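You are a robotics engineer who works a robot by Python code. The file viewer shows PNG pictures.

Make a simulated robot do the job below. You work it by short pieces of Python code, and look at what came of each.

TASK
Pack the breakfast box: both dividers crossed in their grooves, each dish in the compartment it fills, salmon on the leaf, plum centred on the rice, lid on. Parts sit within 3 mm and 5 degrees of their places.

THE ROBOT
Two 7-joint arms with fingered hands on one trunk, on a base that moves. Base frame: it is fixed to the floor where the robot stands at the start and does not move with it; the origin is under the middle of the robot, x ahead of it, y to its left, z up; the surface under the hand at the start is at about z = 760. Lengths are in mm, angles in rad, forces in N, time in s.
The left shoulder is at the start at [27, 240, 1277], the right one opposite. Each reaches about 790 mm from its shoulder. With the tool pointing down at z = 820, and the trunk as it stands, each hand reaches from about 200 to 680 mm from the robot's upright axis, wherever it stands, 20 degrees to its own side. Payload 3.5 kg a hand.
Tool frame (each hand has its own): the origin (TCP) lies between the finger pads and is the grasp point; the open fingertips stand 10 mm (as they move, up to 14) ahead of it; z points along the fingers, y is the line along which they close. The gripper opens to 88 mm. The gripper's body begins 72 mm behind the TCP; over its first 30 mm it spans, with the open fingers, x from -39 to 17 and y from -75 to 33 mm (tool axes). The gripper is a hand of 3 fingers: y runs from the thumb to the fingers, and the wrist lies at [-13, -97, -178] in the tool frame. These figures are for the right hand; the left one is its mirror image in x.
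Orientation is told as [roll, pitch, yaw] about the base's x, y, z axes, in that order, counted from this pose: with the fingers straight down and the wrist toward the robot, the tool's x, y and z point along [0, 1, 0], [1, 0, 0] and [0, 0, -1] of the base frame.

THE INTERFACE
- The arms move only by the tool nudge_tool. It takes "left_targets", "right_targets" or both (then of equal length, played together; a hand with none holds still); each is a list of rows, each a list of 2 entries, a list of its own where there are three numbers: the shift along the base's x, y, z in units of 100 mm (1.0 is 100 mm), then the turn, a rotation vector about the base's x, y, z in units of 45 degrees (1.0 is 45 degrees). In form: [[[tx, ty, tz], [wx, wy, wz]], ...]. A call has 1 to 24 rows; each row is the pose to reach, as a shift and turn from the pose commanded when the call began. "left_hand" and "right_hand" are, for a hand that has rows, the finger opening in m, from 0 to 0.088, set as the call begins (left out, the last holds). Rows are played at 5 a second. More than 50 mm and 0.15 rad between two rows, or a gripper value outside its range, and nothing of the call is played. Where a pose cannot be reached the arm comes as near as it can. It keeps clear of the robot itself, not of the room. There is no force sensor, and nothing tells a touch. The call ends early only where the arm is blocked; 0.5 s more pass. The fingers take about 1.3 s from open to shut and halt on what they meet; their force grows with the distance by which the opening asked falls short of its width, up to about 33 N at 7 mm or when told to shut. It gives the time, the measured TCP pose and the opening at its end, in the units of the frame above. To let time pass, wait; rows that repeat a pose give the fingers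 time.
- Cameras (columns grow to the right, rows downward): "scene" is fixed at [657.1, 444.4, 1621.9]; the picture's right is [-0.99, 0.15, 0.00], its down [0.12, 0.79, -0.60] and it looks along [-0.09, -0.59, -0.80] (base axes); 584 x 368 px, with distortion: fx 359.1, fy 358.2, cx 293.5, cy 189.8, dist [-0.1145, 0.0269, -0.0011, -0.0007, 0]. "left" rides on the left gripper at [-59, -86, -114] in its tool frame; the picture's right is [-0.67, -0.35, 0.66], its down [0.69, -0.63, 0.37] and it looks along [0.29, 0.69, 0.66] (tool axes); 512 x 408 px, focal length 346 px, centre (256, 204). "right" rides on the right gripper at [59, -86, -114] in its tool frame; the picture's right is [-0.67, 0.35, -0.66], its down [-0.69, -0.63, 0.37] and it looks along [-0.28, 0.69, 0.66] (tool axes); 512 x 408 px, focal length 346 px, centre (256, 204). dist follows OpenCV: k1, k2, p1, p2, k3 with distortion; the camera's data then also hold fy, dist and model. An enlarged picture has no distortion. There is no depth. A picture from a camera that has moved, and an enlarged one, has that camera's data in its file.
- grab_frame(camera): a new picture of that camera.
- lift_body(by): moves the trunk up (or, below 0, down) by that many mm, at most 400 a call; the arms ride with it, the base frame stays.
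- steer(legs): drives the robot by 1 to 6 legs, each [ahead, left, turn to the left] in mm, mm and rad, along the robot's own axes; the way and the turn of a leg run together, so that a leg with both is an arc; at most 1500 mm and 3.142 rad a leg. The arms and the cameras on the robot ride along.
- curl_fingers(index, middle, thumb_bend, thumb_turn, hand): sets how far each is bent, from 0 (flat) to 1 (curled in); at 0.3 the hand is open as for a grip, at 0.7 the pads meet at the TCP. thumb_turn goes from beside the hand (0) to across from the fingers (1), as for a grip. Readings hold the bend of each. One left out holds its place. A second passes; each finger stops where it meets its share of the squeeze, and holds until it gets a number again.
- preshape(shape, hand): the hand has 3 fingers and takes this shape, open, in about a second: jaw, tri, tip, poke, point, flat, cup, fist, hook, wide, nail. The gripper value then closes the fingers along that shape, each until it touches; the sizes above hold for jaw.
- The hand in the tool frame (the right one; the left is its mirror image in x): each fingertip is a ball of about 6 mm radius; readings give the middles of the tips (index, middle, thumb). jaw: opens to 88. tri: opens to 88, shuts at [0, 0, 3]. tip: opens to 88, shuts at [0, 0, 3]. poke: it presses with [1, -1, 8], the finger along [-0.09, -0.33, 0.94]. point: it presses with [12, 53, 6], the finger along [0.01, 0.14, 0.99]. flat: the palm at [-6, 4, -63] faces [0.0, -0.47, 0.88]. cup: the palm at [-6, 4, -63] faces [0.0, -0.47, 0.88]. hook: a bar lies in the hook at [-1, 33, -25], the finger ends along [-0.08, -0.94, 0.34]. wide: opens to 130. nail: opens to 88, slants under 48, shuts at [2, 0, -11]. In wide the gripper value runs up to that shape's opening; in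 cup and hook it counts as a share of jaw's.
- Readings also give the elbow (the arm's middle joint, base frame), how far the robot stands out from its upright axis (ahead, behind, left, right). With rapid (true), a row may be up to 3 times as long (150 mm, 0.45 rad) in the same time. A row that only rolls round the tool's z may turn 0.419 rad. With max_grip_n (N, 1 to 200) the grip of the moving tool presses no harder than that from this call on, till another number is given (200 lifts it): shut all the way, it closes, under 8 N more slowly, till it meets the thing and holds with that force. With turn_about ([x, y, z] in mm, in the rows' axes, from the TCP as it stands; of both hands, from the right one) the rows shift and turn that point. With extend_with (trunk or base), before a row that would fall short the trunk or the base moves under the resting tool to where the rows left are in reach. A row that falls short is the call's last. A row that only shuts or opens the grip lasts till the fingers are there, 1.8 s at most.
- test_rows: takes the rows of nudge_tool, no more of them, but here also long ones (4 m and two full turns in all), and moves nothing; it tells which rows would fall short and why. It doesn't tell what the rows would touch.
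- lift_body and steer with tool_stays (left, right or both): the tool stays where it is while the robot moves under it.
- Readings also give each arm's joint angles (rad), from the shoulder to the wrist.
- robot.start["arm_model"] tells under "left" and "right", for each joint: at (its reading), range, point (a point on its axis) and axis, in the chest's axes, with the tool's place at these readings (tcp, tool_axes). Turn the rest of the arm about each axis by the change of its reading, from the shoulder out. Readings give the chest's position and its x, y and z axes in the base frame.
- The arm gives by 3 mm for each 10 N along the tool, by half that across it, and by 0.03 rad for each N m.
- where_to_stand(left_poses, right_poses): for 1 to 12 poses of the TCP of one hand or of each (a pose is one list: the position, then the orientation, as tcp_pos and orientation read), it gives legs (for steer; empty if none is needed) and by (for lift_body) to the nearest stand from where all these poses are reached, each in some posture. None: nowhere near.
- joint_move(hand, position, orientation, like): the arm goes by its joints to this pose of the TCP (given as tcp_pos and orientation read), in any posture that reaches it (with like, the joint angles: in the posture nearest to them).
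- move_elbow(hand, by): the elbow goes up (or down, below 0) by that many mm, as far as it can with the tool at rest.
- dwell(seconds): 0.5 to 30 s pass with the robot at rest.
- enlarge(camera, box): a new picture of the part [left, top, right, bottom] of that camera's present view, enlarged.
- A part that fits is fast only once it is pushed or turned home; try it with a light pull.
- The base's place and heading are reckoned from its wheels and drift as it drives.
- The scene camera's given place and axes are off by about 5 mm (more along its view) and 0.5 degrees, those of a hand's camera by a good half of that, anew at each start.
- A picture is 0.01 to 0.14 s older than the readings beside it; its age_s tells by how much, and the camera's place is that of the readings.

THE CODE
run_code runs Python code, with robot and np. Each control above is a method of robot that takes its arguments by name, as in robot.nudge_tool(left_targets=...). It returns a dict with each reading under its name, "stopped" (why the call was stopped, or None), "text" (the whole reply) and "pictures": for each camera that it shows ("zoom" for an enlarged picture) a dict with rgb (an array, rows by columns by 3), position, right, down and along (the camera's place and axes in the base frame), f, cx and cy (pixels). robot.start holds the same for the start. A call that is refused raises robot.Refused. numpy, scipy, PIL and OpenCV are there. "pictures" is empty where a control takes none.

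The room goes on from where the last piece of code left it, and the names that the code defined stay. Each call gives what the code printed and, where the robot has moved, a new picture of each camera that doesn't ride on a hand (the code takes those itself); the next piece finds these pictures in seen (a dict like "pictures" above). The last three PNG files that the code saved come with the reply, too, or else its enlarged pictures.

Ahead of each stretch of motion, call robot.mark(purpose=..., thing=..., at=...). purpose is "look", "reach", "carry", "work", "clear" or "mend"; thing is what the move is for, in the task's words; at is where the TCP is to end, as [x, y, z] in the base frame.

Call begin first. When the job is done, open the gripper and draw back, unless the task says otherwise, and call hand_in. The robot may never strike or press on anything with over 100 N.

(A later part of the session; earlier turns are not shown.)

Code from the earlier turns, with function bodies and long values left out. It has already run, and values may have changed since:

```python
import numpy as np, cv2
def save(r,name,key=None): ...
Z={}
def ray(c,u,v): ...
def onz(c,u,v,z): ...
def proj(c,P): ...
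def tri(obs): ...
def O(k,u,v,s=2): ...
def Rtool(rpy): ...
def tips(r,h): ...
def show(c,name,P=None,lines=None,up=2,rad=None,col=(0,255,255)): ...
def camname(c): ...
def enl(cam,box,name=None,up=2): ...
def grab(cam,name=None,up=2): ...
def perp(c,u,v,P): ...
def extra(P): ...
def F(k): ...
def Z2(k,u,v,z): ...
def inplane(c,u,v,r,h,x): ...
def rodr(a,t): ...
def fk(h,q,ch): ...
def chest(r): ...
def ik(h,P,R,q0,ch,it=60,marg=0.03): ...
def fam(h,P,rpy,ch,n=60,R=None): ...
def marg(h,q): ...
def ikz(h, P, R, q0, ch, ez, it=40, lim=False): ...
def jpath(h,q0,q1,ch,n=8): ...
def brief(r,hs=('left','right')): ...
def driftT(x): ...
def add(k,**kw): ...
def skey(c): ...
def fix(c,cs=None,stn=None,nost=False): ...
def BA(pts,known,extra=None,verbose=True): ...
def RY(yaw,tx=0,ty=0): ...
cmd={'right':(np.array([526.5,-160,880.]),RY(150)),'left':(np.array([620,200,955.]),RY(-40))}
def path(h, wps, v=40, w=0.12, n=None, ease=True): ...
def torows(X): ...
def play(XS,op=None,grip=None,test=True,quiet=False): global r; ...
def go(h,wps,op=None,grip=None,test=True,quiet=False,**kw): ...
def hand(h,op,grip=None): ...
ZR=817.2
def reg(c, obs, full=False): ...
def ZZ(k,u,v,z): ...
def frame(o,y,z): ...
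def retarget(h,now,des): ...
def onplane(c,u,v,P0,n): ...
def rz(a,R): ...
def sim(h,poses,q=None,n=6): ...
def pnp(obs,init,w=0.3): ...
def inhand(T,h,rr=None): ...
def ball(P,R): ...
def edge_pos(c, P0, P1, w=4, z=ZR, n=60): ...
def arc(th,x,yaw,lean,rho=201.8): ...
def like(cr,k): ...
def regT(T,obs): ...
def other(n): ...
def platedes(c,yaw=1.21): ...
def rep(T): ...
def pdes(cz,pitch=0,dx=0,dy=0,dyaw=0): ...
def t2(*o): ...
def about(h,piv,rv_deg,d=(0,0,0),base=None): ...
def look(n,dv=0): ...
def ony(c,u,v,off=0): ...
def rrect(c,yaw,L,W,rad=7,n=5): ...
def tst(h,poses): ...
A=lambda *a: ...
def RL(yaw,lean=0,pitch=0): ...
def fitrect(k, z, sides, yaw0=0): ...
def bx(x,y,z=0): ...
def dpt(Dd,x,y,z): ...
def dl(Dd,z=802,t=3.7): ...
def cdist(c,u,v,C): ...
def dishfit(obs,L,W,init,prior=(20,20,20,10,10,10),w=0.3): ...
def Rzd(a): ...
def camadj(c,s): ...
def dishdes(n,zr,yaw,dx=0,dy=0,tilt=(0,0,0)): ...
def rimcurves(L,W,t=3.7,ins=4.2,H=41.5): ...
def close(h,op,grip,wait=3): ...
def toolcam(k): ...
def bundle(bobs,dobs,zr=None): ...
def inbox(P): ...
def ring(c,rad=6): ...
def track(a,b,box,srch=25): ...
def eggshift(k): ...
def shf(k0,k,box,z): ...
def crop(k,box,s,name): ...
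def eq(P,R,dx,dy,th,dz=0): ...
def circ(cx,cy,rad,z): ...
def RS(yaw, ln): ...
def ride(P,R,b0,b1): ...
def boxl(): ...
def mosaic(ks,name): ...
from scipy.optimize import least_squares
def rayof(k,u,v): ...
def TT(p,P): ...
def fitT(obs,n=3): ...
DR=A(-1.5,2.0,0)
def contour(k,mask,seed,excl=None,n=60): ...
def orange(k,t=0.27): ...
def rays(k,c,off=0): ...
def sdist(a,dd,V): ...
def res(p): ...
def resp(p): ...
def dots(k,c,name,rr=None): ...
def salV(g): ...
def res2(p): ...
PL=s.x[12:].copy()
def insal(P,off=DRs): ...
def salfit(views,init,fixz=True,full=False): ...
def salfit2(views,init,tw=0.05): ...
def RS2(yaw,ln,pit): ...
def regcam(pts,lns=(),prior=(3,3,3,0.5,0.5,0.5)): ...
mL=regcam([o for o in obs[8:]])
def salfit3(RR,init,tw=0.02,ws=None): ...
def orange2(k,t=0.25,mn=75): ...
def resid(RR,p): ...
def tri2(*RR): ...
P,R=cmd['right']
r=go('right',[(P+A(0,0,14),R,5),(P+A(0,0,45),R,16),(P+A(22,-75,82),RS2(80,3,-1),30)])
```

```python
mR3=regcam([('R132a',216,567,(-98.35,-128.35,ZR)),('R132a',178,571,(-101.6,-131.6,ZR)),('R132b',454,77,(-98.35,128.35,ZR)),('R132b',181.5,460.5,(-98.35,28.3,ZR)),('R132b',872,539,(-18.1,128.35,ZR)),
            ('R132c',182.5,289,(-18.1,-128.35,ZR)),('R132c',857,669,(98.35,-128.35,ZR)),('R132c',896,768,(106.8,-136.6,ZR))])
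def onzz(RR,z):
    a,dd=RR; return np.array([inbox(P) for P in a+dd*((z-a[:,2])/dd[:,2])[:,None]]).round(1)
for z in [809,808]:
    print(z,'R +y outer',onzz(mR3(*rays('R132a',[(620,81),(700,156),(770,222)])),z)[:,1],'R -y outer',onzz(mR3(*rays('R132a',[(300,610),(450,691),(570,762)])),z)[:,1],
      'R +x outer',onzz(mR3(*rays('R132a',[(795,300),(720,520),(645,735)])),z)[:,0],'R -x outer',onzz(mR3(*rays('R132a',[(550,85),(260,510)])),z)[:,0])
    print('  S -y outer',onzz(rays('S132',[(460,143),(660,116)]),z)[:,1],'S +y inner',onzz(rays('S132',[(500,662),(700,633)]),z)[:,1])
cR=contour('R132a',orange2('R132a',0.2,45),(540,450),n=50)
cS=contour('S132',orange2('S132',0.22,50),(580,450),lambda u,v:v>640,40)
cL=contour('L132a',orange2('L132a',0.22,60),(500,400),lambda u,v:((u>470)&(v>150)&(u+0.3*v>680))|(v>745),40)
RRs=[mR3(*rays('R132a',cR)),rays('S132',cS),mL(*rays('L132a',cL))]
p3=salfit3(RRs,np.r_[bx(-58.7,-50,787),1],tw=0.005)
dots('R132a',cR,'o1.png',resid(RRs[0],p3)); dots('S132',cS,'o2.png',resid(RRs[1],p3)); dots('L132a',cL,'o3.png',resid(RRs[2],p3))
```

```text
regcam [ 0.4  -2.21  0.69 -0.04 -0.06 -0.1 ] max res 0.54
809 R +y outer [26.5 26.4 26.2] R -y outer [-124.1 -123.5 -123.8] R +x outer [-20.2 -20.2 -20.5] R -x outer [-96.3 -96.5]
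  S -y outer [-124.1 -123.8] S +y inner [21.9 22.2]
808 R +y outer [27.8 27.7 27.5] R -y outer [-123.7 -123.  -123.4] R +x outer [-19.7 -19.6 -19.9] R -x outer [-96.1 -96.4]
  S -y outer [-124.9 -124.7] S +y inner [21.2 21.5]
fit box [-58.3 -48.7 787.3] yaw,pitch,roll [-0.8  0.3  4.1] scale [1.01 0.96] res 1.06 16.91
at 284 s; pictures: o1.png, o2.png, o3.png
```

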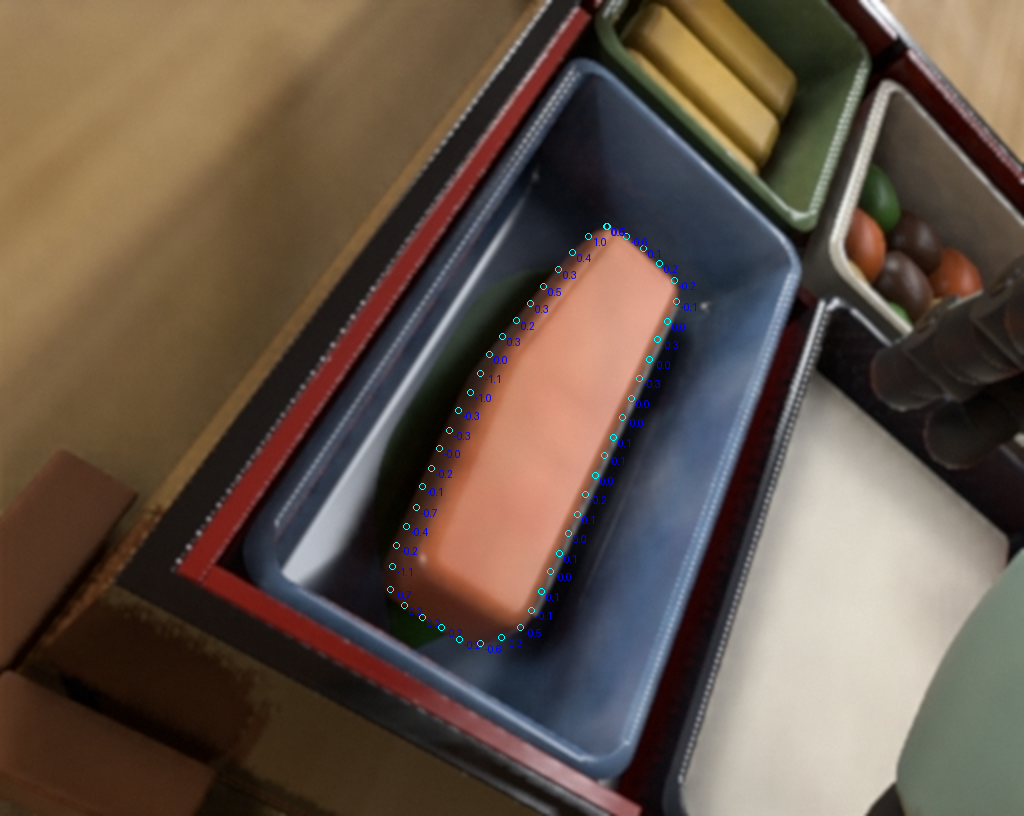

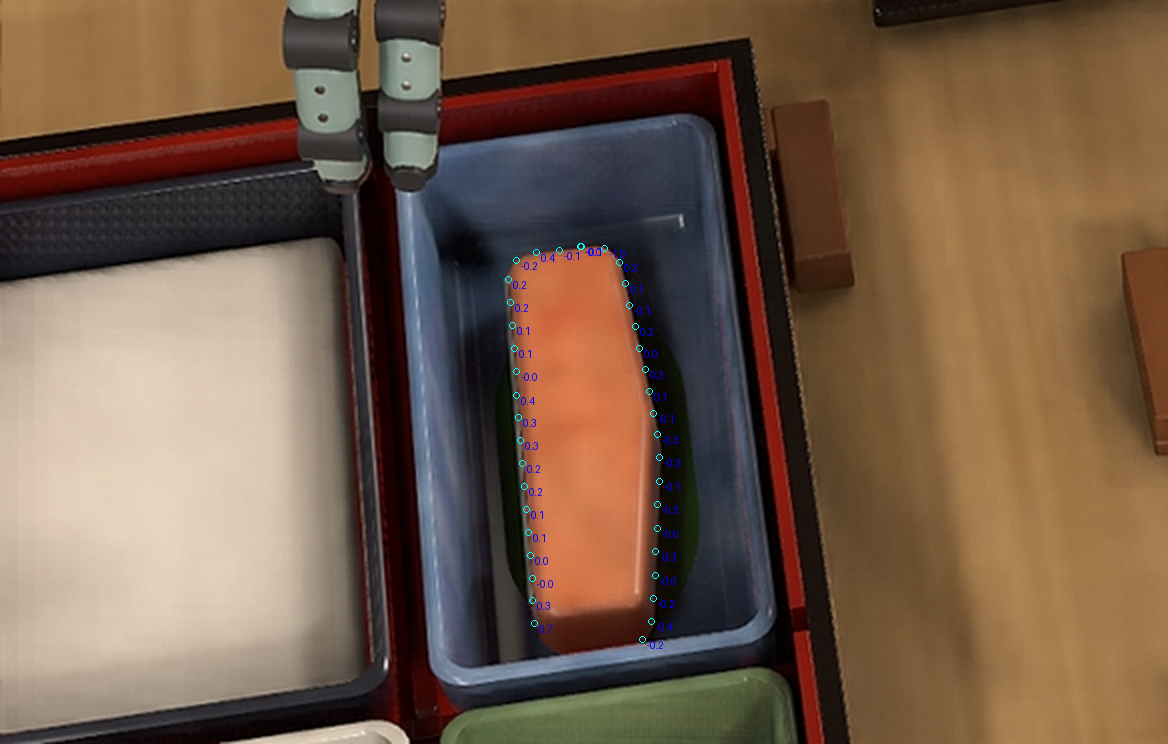

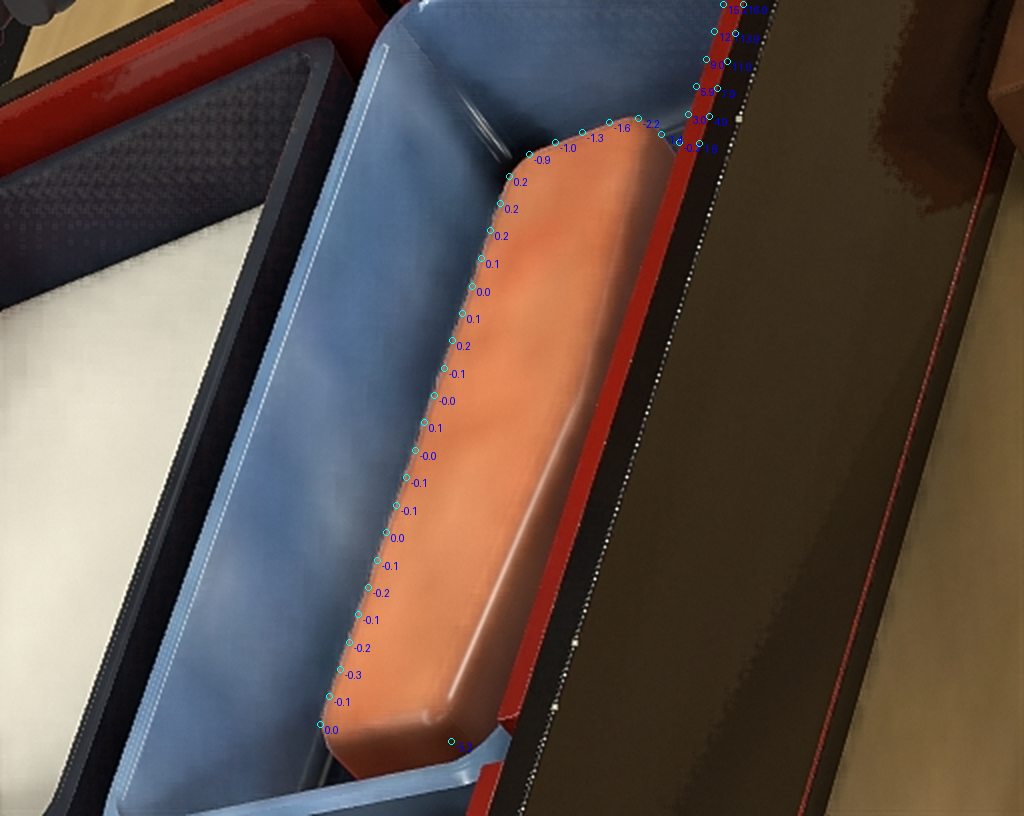

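```python
DR=A(-0.6,2.2,-0.7)
Rn=RS2(91,0,-6); th=A(0.1,-60.1,-3.8)
Pn=bx(-58.3,-108.0,804.3)+DR-Rn@th
print([inbox(Pn+Rn@A(*t)-DR).round(1) for t in [(6.6,59.3,-3.5),(-9.3,60,-2.8)]])
robot.mark(purpose='mend',thing='leaf dish',at=[float(v) for v in Pn])
r=go('right',[(Pn+A(3,-5,34),Rn,26),(Pn,Rn,12)])
print([inbox(t-DR).round(1) for t in tips(r,'right')])
Z['R133']=grab('right','R133.png'); Z['S133']=enl('scene',[214,163,262,222],'S133.png'); Z['L133a']=enl('left',[275,0,355,100],'L133a.png')
def leafshift(k):
    return shf('S132',k,(700,580,785,650),809),shf('S132',k,(415,620,500,690),809),shf('S132',k,(670,100,730,160),809)
print(leafshift('S133'))
```

```text
[array([-64.2,  10.8, 816.5]), array([-48.3,  11.5, 815.9])]
t 285.6 stopped None ["right joints allow a turn about the tool's z of: [0.349, -0.698]"]
right [723.7, -177.4, 805.8] [ 0.5 -6.  91.3] open 107.2 q [1.201, 0.735, -1.134, 1.147, 2.096, -0.909, -0.602] elbow [571.7, -515.6, 1041.7] tips [[6.6, 59.3, -3.5], [-9.3, 60.0, -2.8], [0.1, -60.1, -3.8]]
chest [141.4, -304.0, 1134.9] [0.9101, 0.3822, -0.1598] [121.5, -312.2, 0.392]
right cmd [ 726.6 -177.   806.1] err [-2.9 -0.4 -0.3] [0.01 0.51 0.33]
[array([-67.4,  10.4, 816.3]), array([-51.5,  11.2, 815.5]), array([ -60.9, -108.3,  804. ])]
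((array([0., 0., 0.]), 0.987), (array([0., 0., 0.]), 0.981), (array([ 0. , -0.2,  0. ]), 0.813))
at 286 s; pictures: scene, R133.png, S133.png, L133a.png
```

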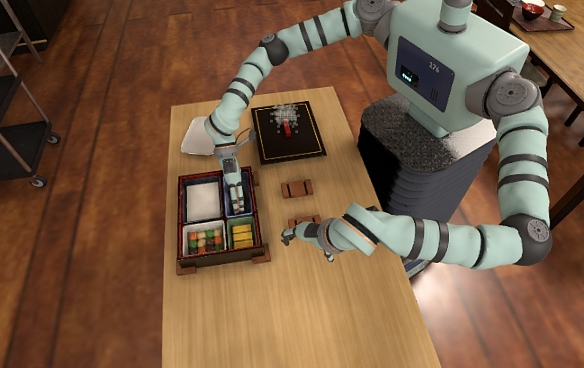

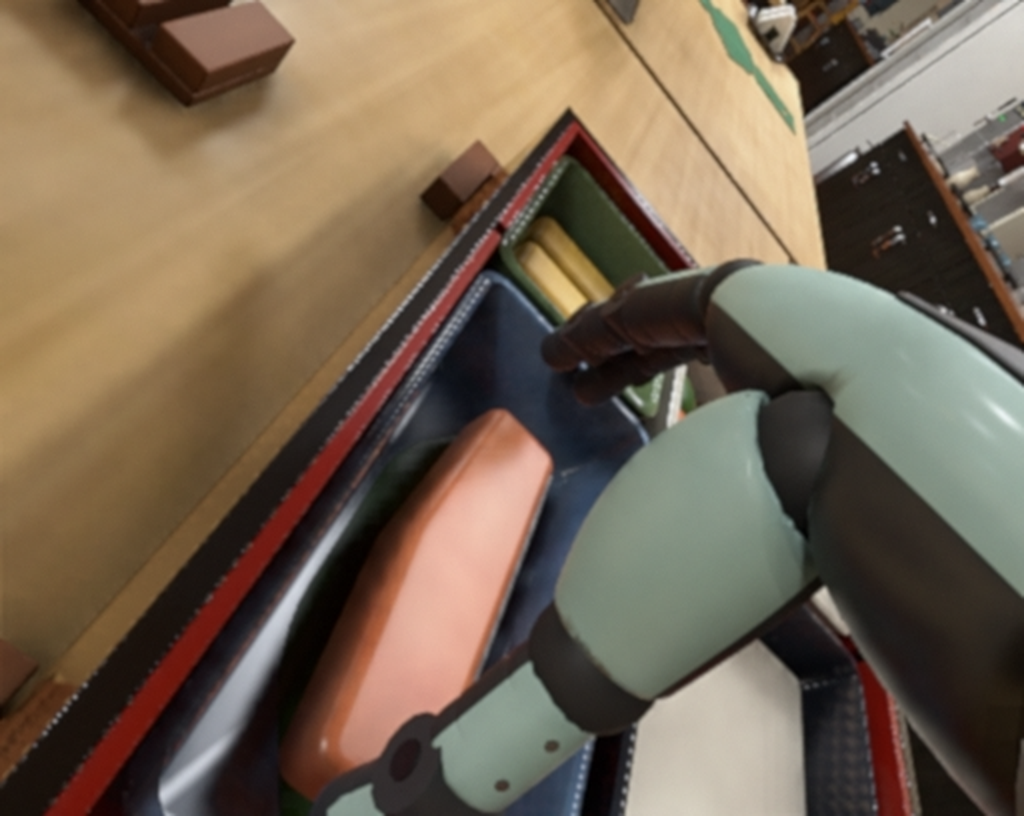

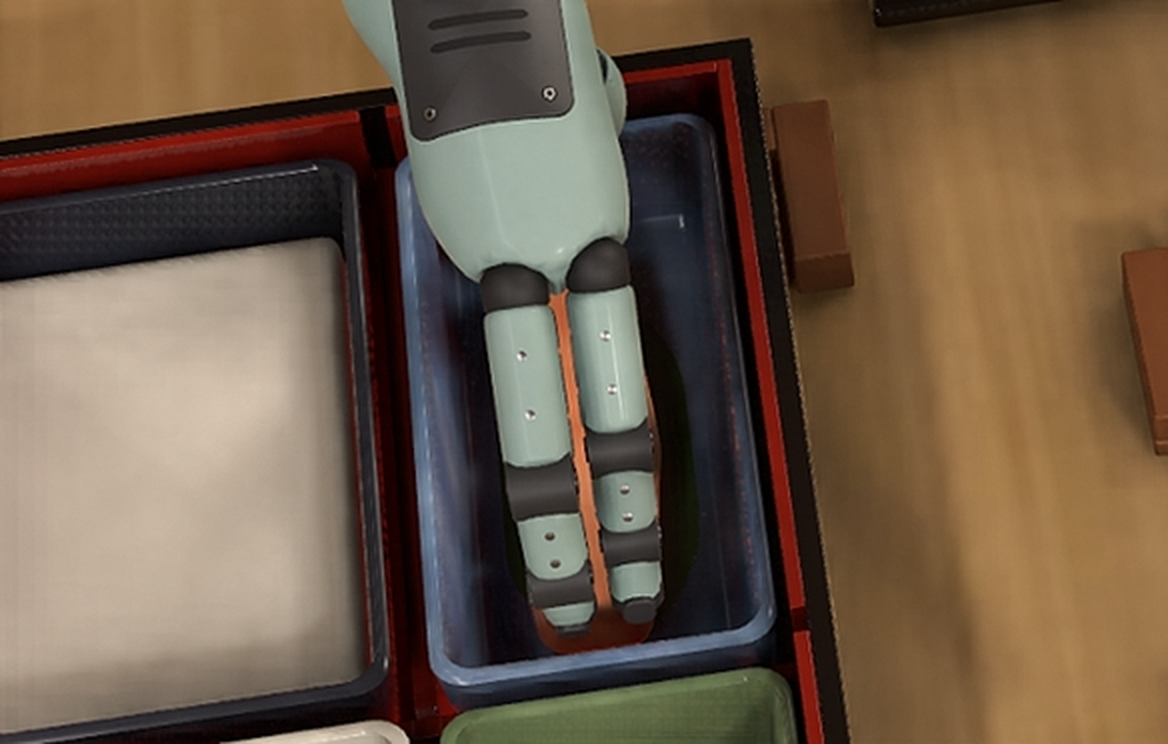

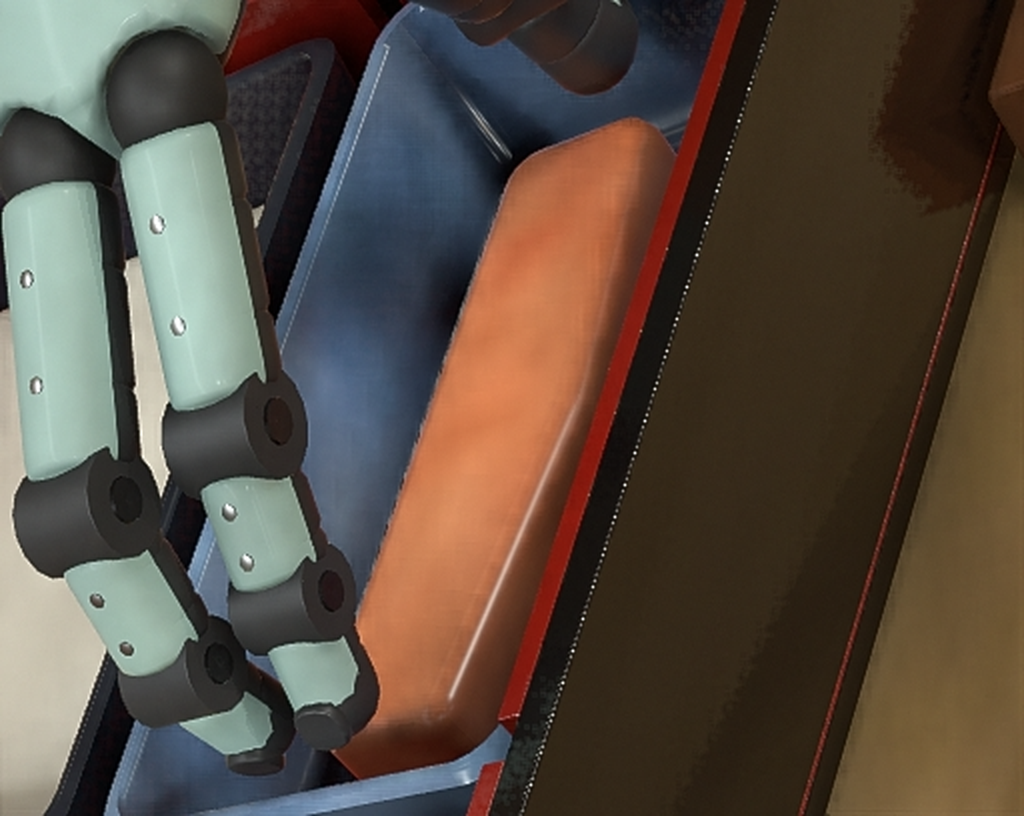

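```python
P,R=cmd['right']
Pc=P+bx(0.5,-7.5,0)-bx(0,0,0)
robot.mark(purpose='work',thing='leaf dish',at=[float(v) for v in Pc])
r=go('right',[(Pc,R,2.2)])
print([inbox(t-DR).round(1) for t in tips(r,'right')])
Z['S134']=enl('scene',[214,163,262,222],'S134.png'); Z['L134a']=enl('left',[275,0,355,100],'L134a.png')
print(leafshift('S134'))
```

```text
t 286.7 stopped None ["right joints allow a turn about the tool's z of: [0.349, -0.698]"]
right [724.8, -184.1, 806.2] [ 0.4 -6.  91.2] open 107.2 q [1.194, 0.754, -1.129, 1.161, 2.1, -0.913, -0.606] elbow [568.4, -522.8, 1038.6] tips [[6.6, 59.3, -3.5], [-9.3, 60.0, -2.8], [0.1, -60.1, -3.8]]
chest [141.3, -303.9, 1135.0] [0.9102, 0.3822, -0.1597] [121.5, -312.2, 0.392]
right cmd [ 727.2 -184.5  806.1] err [-2.4  0.4  0.1] [0.01 0.4  0.2 ]
[array([-66.3,   3.7, 816.6]), array([-50.4,   4.5, 815.9]), array([ -60. , -115. ,  804.4])]
((array([0., 0., 0.]), 0.994), (array([0., 0., 0.]), 0.979), (array([ 0.1, -0.2,  0. ]), 0.826))
at 287 s; pictures: scene, S134.png, L134a.png
```

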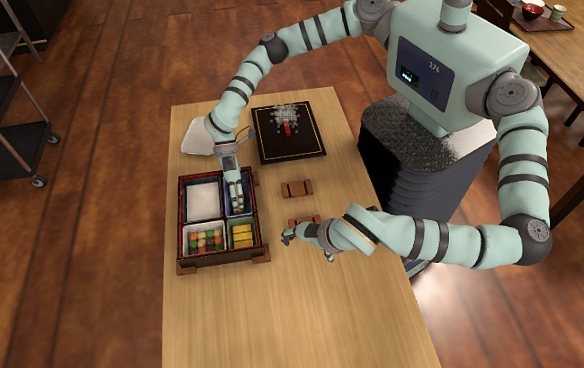

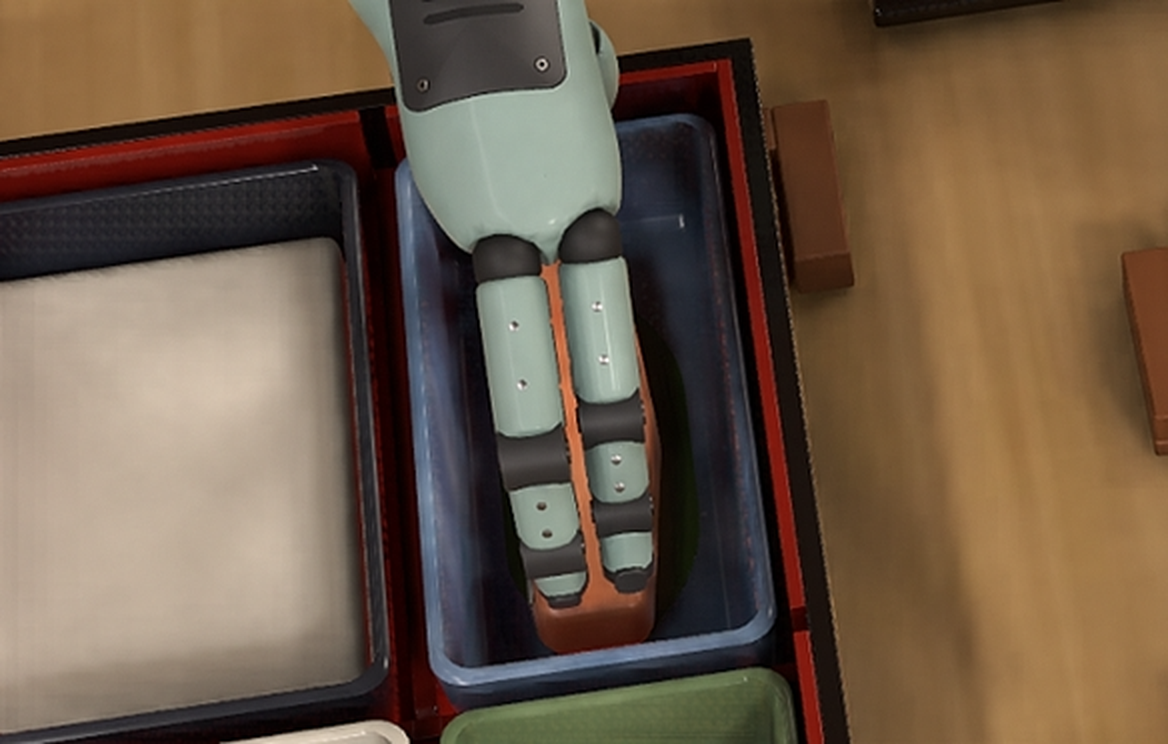

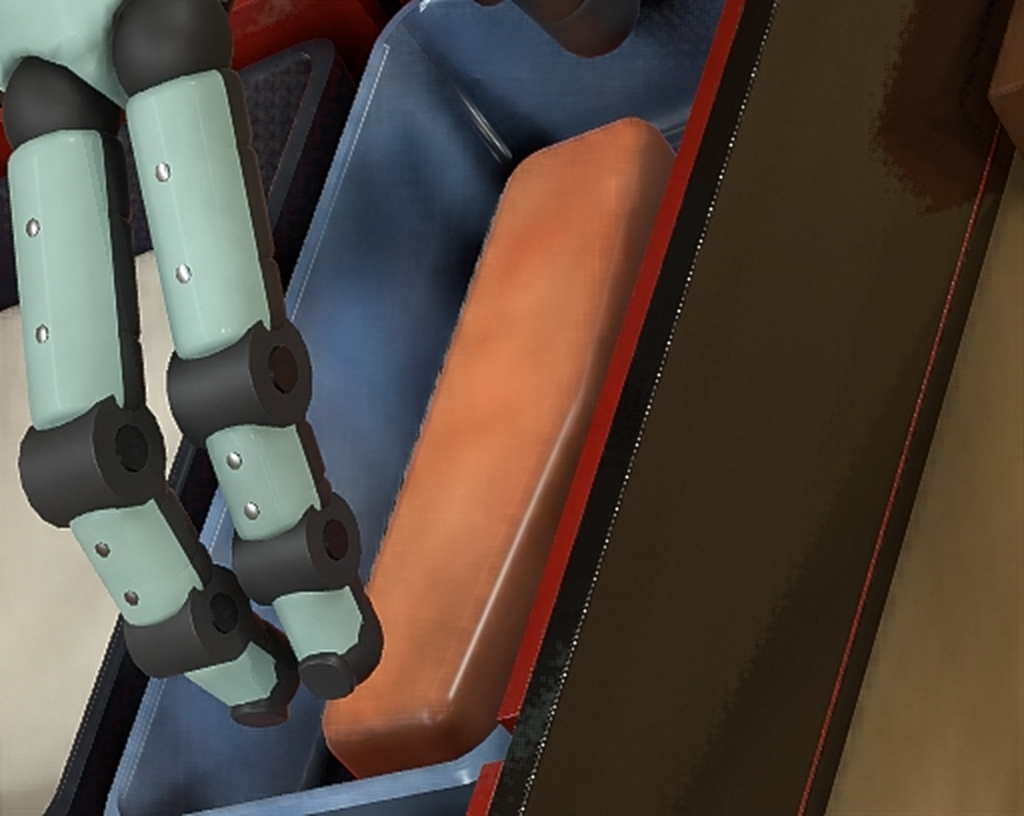

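```python
P,R=cmd['right']
Pc=P+bx(0,-3.5,0)-bx(0,0,0)
r=go('right',[(Pc,R,1.5)])
print([inbox(t-DR).round(1) for t in tips(r,'right')])
Z['S135']=enl('scene',[214,163,262,222],'S135.png'); Z['L135a']=enl('left',[275,0,355,100],'L135a.png')
print(leafshift('S135'))
```

```text
t 287.8 stopped None ["right joints allow a turn about the tool's z of: [0.349, -0.698]"]
right [726.3, -188.1, 805.8] [ 0.4 -5.9 91.2] open 108.2 q [1.189, 0.761, -1.126, 1.166, 2.101, -0.915, -0.609] elbow [568.7, -524.8, 1039.1] tips [[6.6, 59.3, -3.5], [-9.3, 60.0, -2.8], [0.1, -60.1, -3.8]]
chest [141.2, -303.8, 1135.0] [0.9102, 0.3822, -0.1597] [121.5, -312.2, 0.392]
right cmd [ 727.3 -188.   806.1] err [-1.  -0.1 -0.3] [-0.11  0.4   0.2 ]
[array([-64.9,  -0.3, 816.1]), array([-49. ,   0.5, 815.4]), array([ -58.6, -119.1,  804.1])]
((array([-0.2, -3.7,  0. ]), 0.982), (array([-0.3, -3.5,  0. ]), 0.972), (array([ 0.3, -3.8,  0. ]), 0.809))
at 288 s; pictures: scene, S135.png, L135a.png
```

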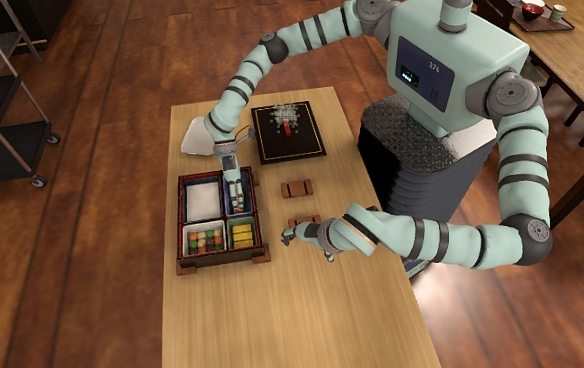

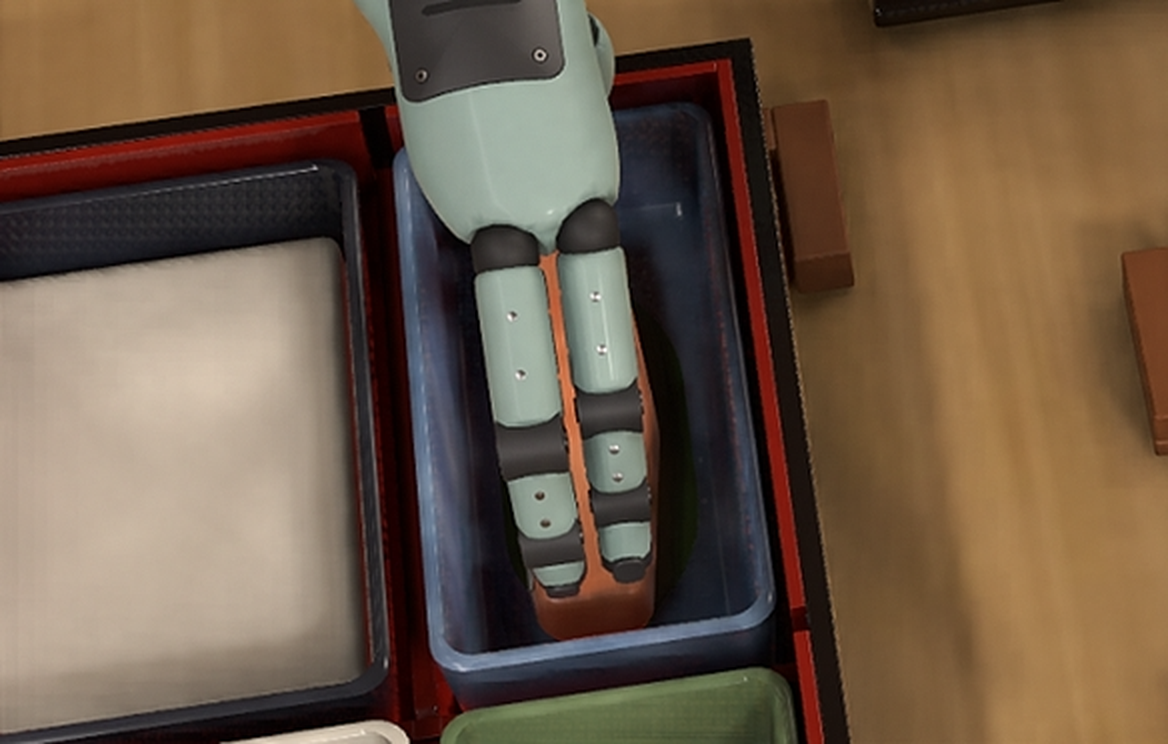

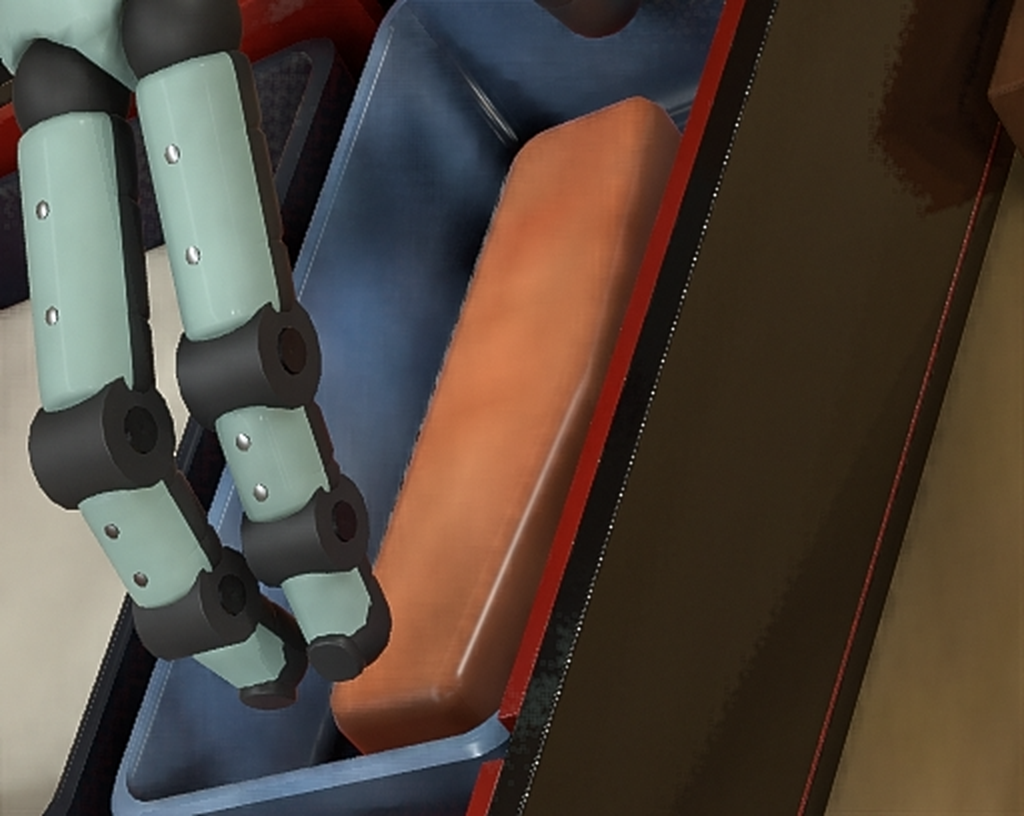

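```python
P,R=cmd['right']
robot.mark(purpose='clear',thing='leaf dish',at=[float(v) for v in P+A(0,5,42)])
r=go('right',[(P+A(0,5,4),R,5),(P+A(0,5,42),R,20)],quiet=True)
Rq=RY(60)
PLw=A(787.2,-509.7,775)
Pq=PLw+A(0.5,1.5,0)-Rq@A(-1.5,1.1,3)
robot.mark(purpose='reach',thing='plum',at=[float(v) for v in Pq])
r=go('right',[(A(745,-270,872),RS2(82,0,-3),40),(Pq+A(-3,25,70),Rq,40),(Pq+A(0,0,32),Rq,20)],op=44)
Z['R136']=grab('right','R136.png'); Z['S136']=enl('scene',[214,163,262,222],'S136.png'); Z['S136p']=enl('scene',[192,108,236,148],'S136p.png')
print(leafshift('S136'), shf('S132','S136',(500,230,670,470),795))
```

```text
t 291.7 stopped None ["right joints allow a turn about the tool's z of: [0.175, -1.047]"]
right [784.2, -509.6, 811.9] [ 0.5 -0.5 60.5] open 44.5 q [0.852, 1.403, -1.042, 1.344, 2.32, -0.775, -0.668] elbow [503.6, -710.3, 1099.4] tips [[4.7, 28.8, 3.1], [-8.6, 28.1, 3.0], [0.5, -28.7, 3.0]]
chest [141.5, -306.4, 1133.7] [0.9102, 0.3824, -0.1594] [121.5, -312.2, 0.392]
right cmd [ 785.9 -508.4  810. ] err [-1.7 -1.2  1.9] [0.65 0.22 0.51]
((array([-0.2, -3.8,  0. ]), 0.984), (array([-0.3, -3.5,  0. ]), 0.993), (array([ 0.1, -3.2,  0. ]), 0.945)) (array([ 0.1, -3.5,  0. ]), 0.994)
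at 292 s; pictures: scene, R136.png, S136.png, S136p.png
```

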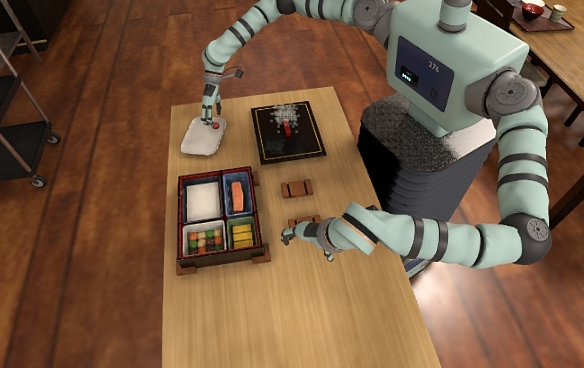

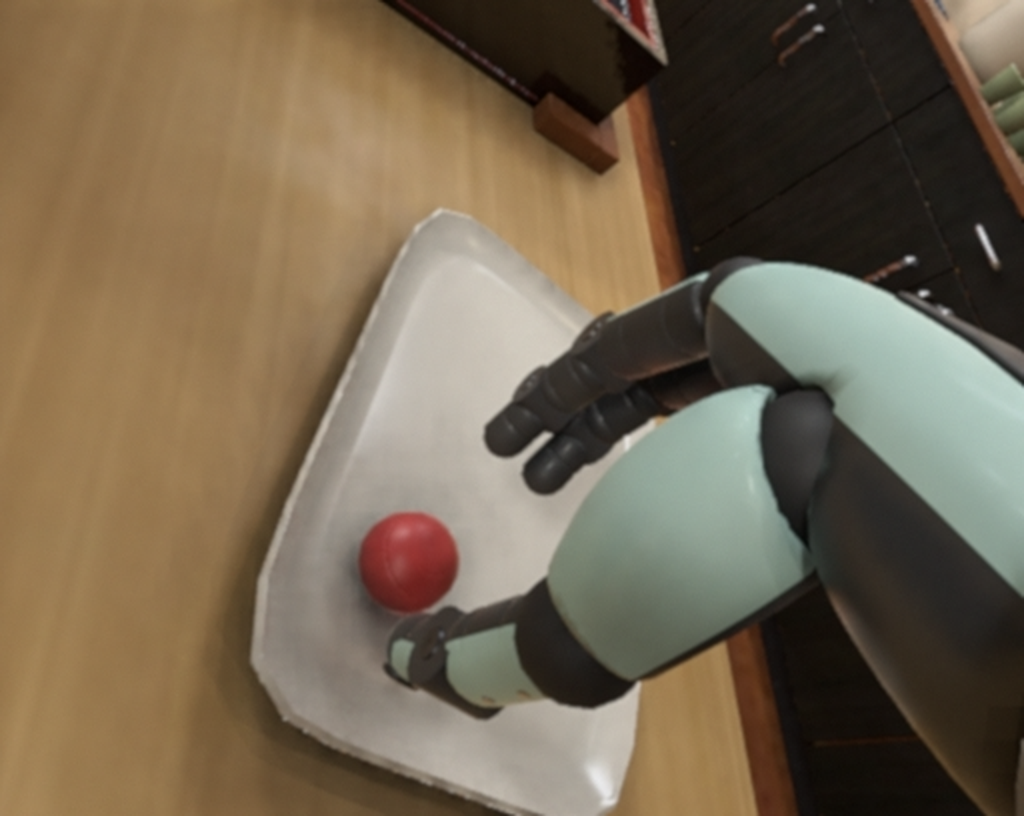

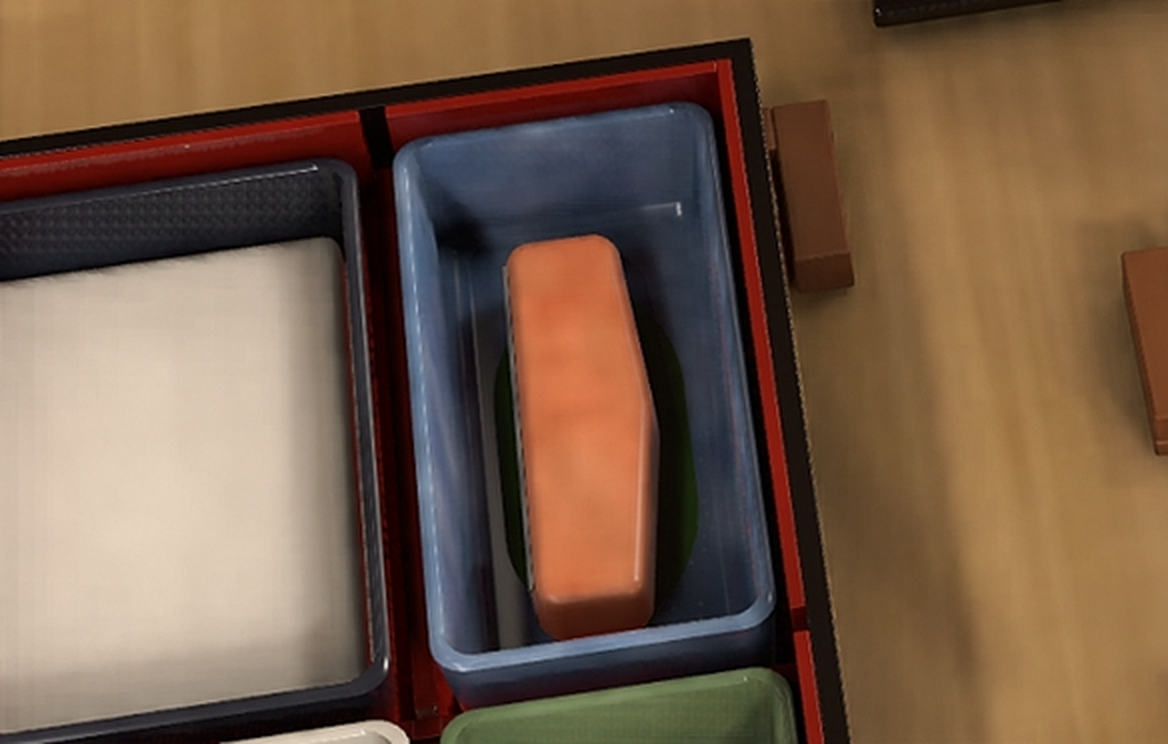

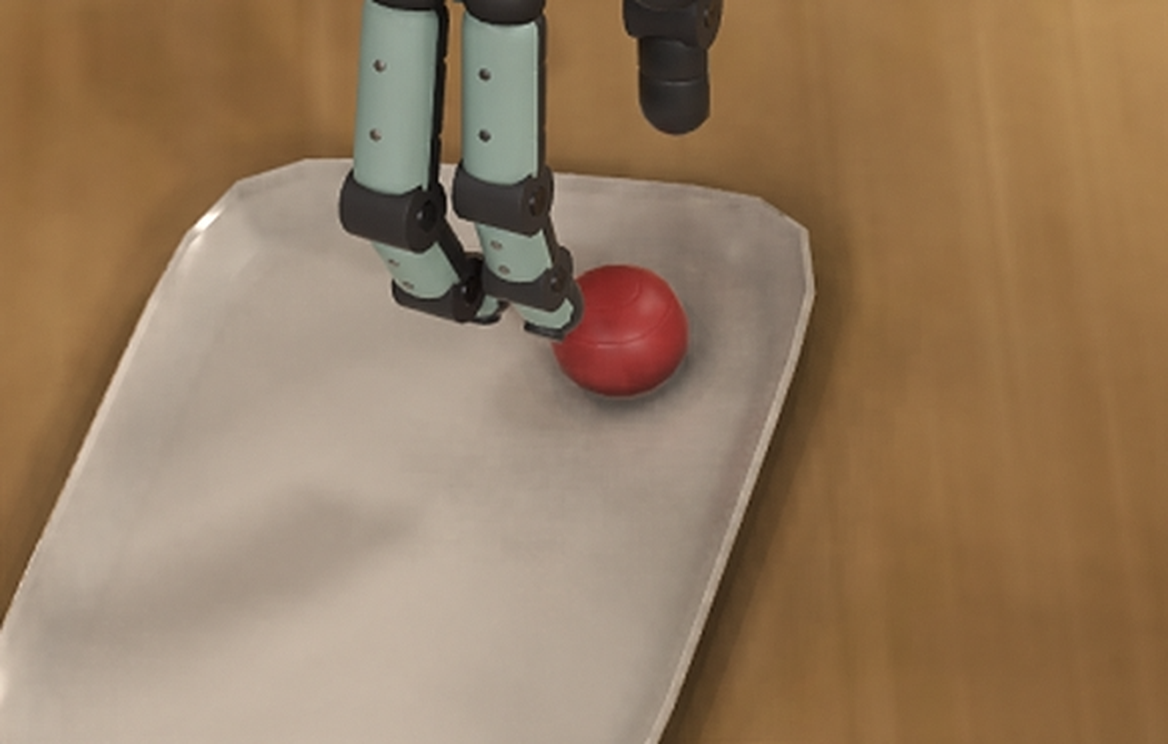

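```python
Z['R136a']=enl('right',[165,190,295,355],'R136a.png')
def plumfit(RRs,init,fixz=None):
    def f(p):
        c=A(p[0],p[1],p[2] if fixz is None else fixz); S=np.array([1,1,PL[3]/PL[4]]); o=[]
        for a,dd in RRs:
            e=(a-c)*S; d2=dd*S; d2/=np.linalg.norm(d2,axis=1)[:,None]; o.append(np.linalg.norm(np.cross(e,d2),axis=1)-PL[3])
        return np.r_[np.concatenate(o),1e-3*(p[2]-init[2])]
    t=least_squares(f,np.array(init,float),loss='soft_l1',f_scale=0.3); x=t.x.copy()
    if fixz is not None: x[2]=fixz
    print('plum',x.round(2),'res',np.abs(f(t.x)).mean().round(2),np.abs(f(t.x)).max().round(2)); return x
a=Z['R136a']['rgb'].astype(float); m=orange2('R136a',0.3,50); ys,xs=np.nonzero(m); seed=(int(2*np.median(xs)),int(2*np.median(ys))); print(seed)
cP=contour('R136a',m,seed,n=40); dots('R136a',cP,'R136a.png')
pr=plumfit([rays('R136a',cP)],PLw,775); plumfit([rays('R136a',cP)],PLw)
cS=contour('S136p',orange2('S136p',0.3,50),(630,330),lambda u,v:(u<590)&(v<345),30); ps=plumfit([rays('S136p',cS)],PLw,775)
T=tips(r,'right'); print('tips',np.round(T,1))
print('proj in scene',[np.round(2*np.array(proj(F('S136p'),t)),0) for t in T]); print('proj in right',[np.round(2*np.array(proj(F('R136a'),t)),0) for t in T])
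```

```text
(384, 450)
plum [ 785.56 -506.58  775.  ] res 0.17 0.55
plum [ 786.27 -506.17  773.86] res 0.14 0.57
plum [ 787.22 -509.94  775.  ] res 0.12 0.37
tips [[ 794.3 -482.2  809.1]
 [ 805.5 -489.3  809. ]
 [ 769.6 -534.3  808.7]]
proj in scene [array([[549., 298.]]), array([[486., 278.]]), array([[678.,  96.]])]
proj in right [array([[661., 139.]]), array([[747., 232.]]), array([[441., 673.]])]
at 292 s; pictures: R136a.png
```

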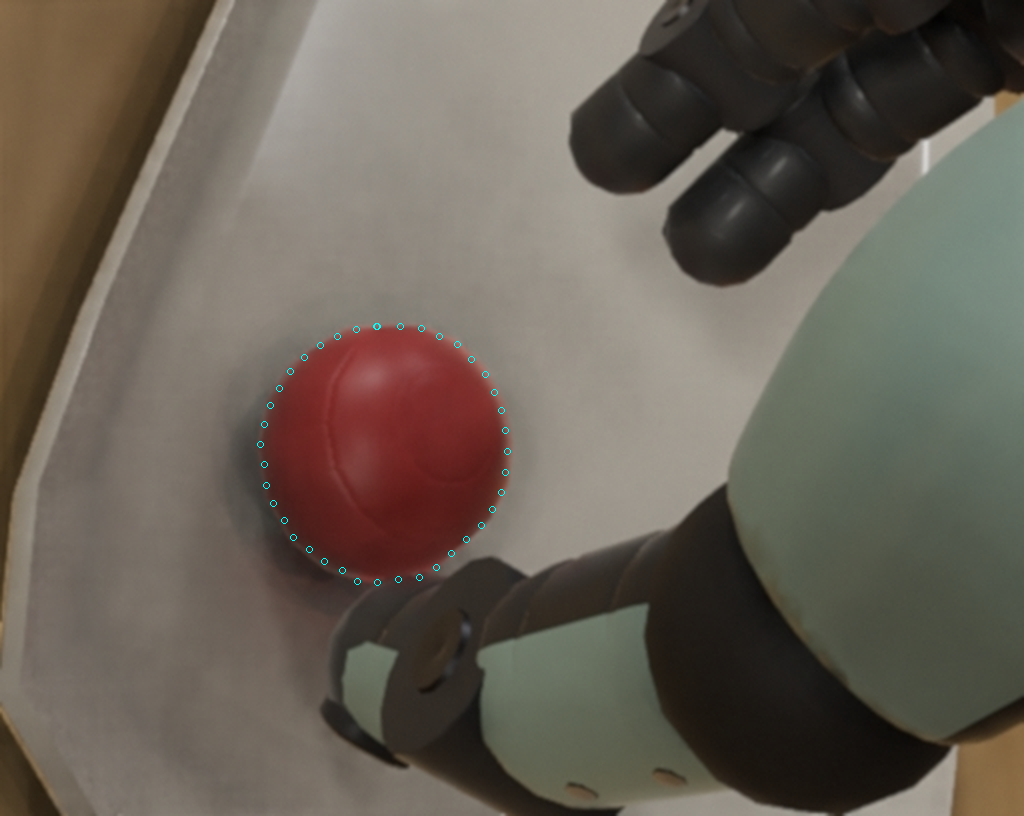

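```python
Pq=A(787.2,-508.0,778.8)
r=go('right',[(Pq,Rzd(-0.4)@Rq,11)])
T=tips(r,'right'); print('tips',np.round(T,1))
Z['R137a']=enl('right',[165,190,295,355],'R137a.png'); Z['S137p']=enl('scene',[192,108,236,148],'S137p.png')
print('proj in scene',[np.round(2*np.array(proj(F('S137p'),t)),0) for t in T])
```

```text
t 292.8 stopped None ["right joints allow a turn about the tool's z of: [0.175, -0.873]"]
right [784.2, -508.5, 780.9] [ 0.5  0.4 60. ] open 43.6 q [0.853, 1.346, -1.094, 1.283, 2.323, -0.728, -0.723] elbow [507.0, -703.2, 1087.5] tips [[4.7, 28.8, 3.1], [-8.6, 28.1, 3.0], [-0.7, -27.8, 2.2]]
chest [140.8, -305.4, 1133.2] [0.9102, 0.3823, -0.1593] [121.5, -312.2, 0.392]
right cmd [ 787.2 -508.   778.8] err [-3.  -0.5  2.1] [-0.12  0.6   0.44]
tips [[ 794.5 -481.2  777.6]
 [ 805.6 -488.5  777.6]
 [ 770.9 -532.9  778.9]]
proj in scene [array([[580., 430.]]), array([[518., 409.]]), array([[698., 223.]])]
at 293 s; pictures: scene, R137a.png, S137p.png
```

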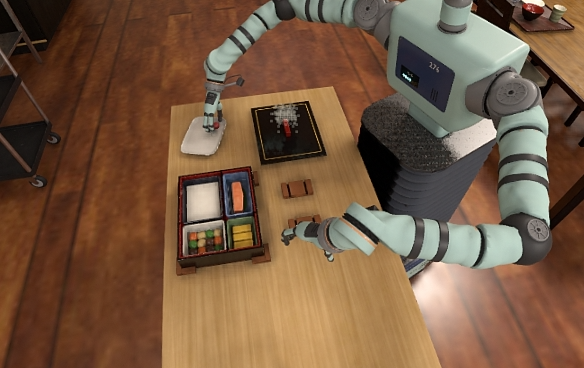

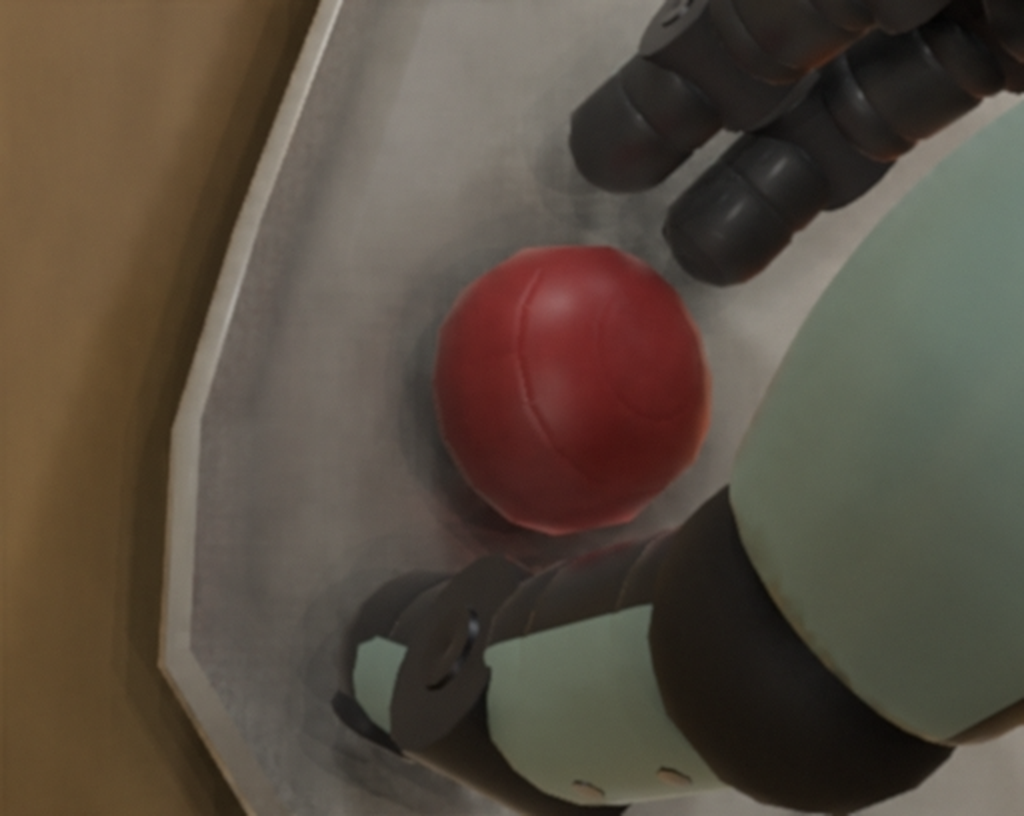

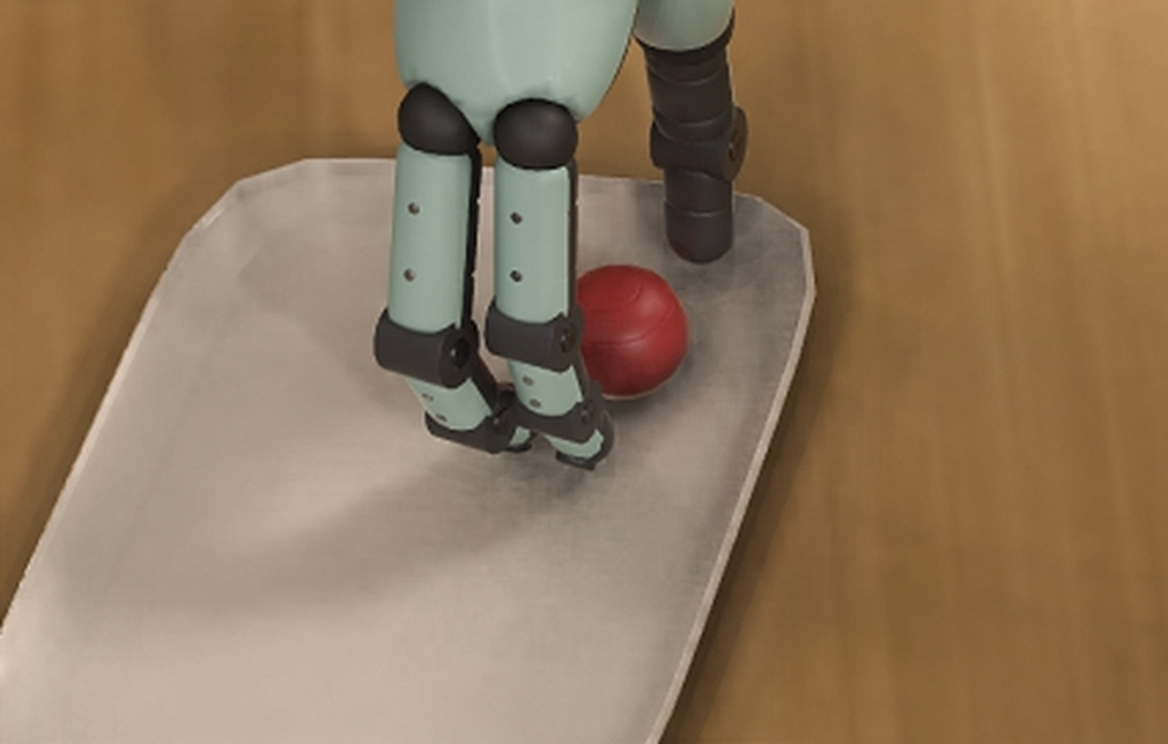

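```python
P,R=cmd['right']
Pn=P+R[:,1]*1.5+A(0.5,0,0.5)
X=path('right',[(Pn,R,0.9)])
r=go('right',[(Pn,R,0.9)],op=18,grip=2,quiet=True)
close('right',18,2,wait=5)
Z['R138a']=enl('right',[165,190,295,355],'R138a.png'); Z['S138p']=enl('scene',[192,108,236,148],'S138p.png')
```

```text
t 296.1 stopped None ["right joints allow a turn about the tool's z of: [0.175, -0.873]"]
right [787.3, -506.7, 778.7] [ 0.2 -0.3 60.1] open 22.5 q [0.85, 1.34, -1.087, 1.281, 2.321, -0.719, -0.731] elbow [507.5, -699.7, 1083.2] tips [[4.9, 15.5, 3.2], [-9.5, 15.8, 2.9], [-0.4, -17.3, 1.9]]
chest [141.7, -305.0, 1132.6] [0.9101, 0.3823, -0.1599] [121.5, -312.2, 0.392]
right cmd [ 788.5 -506.7  779.3] err [-1.2  0.  -0.6] [0.36 0.05 0.5 ]
at 296 s; pictures: scene, R138a.png, S138p.png
```

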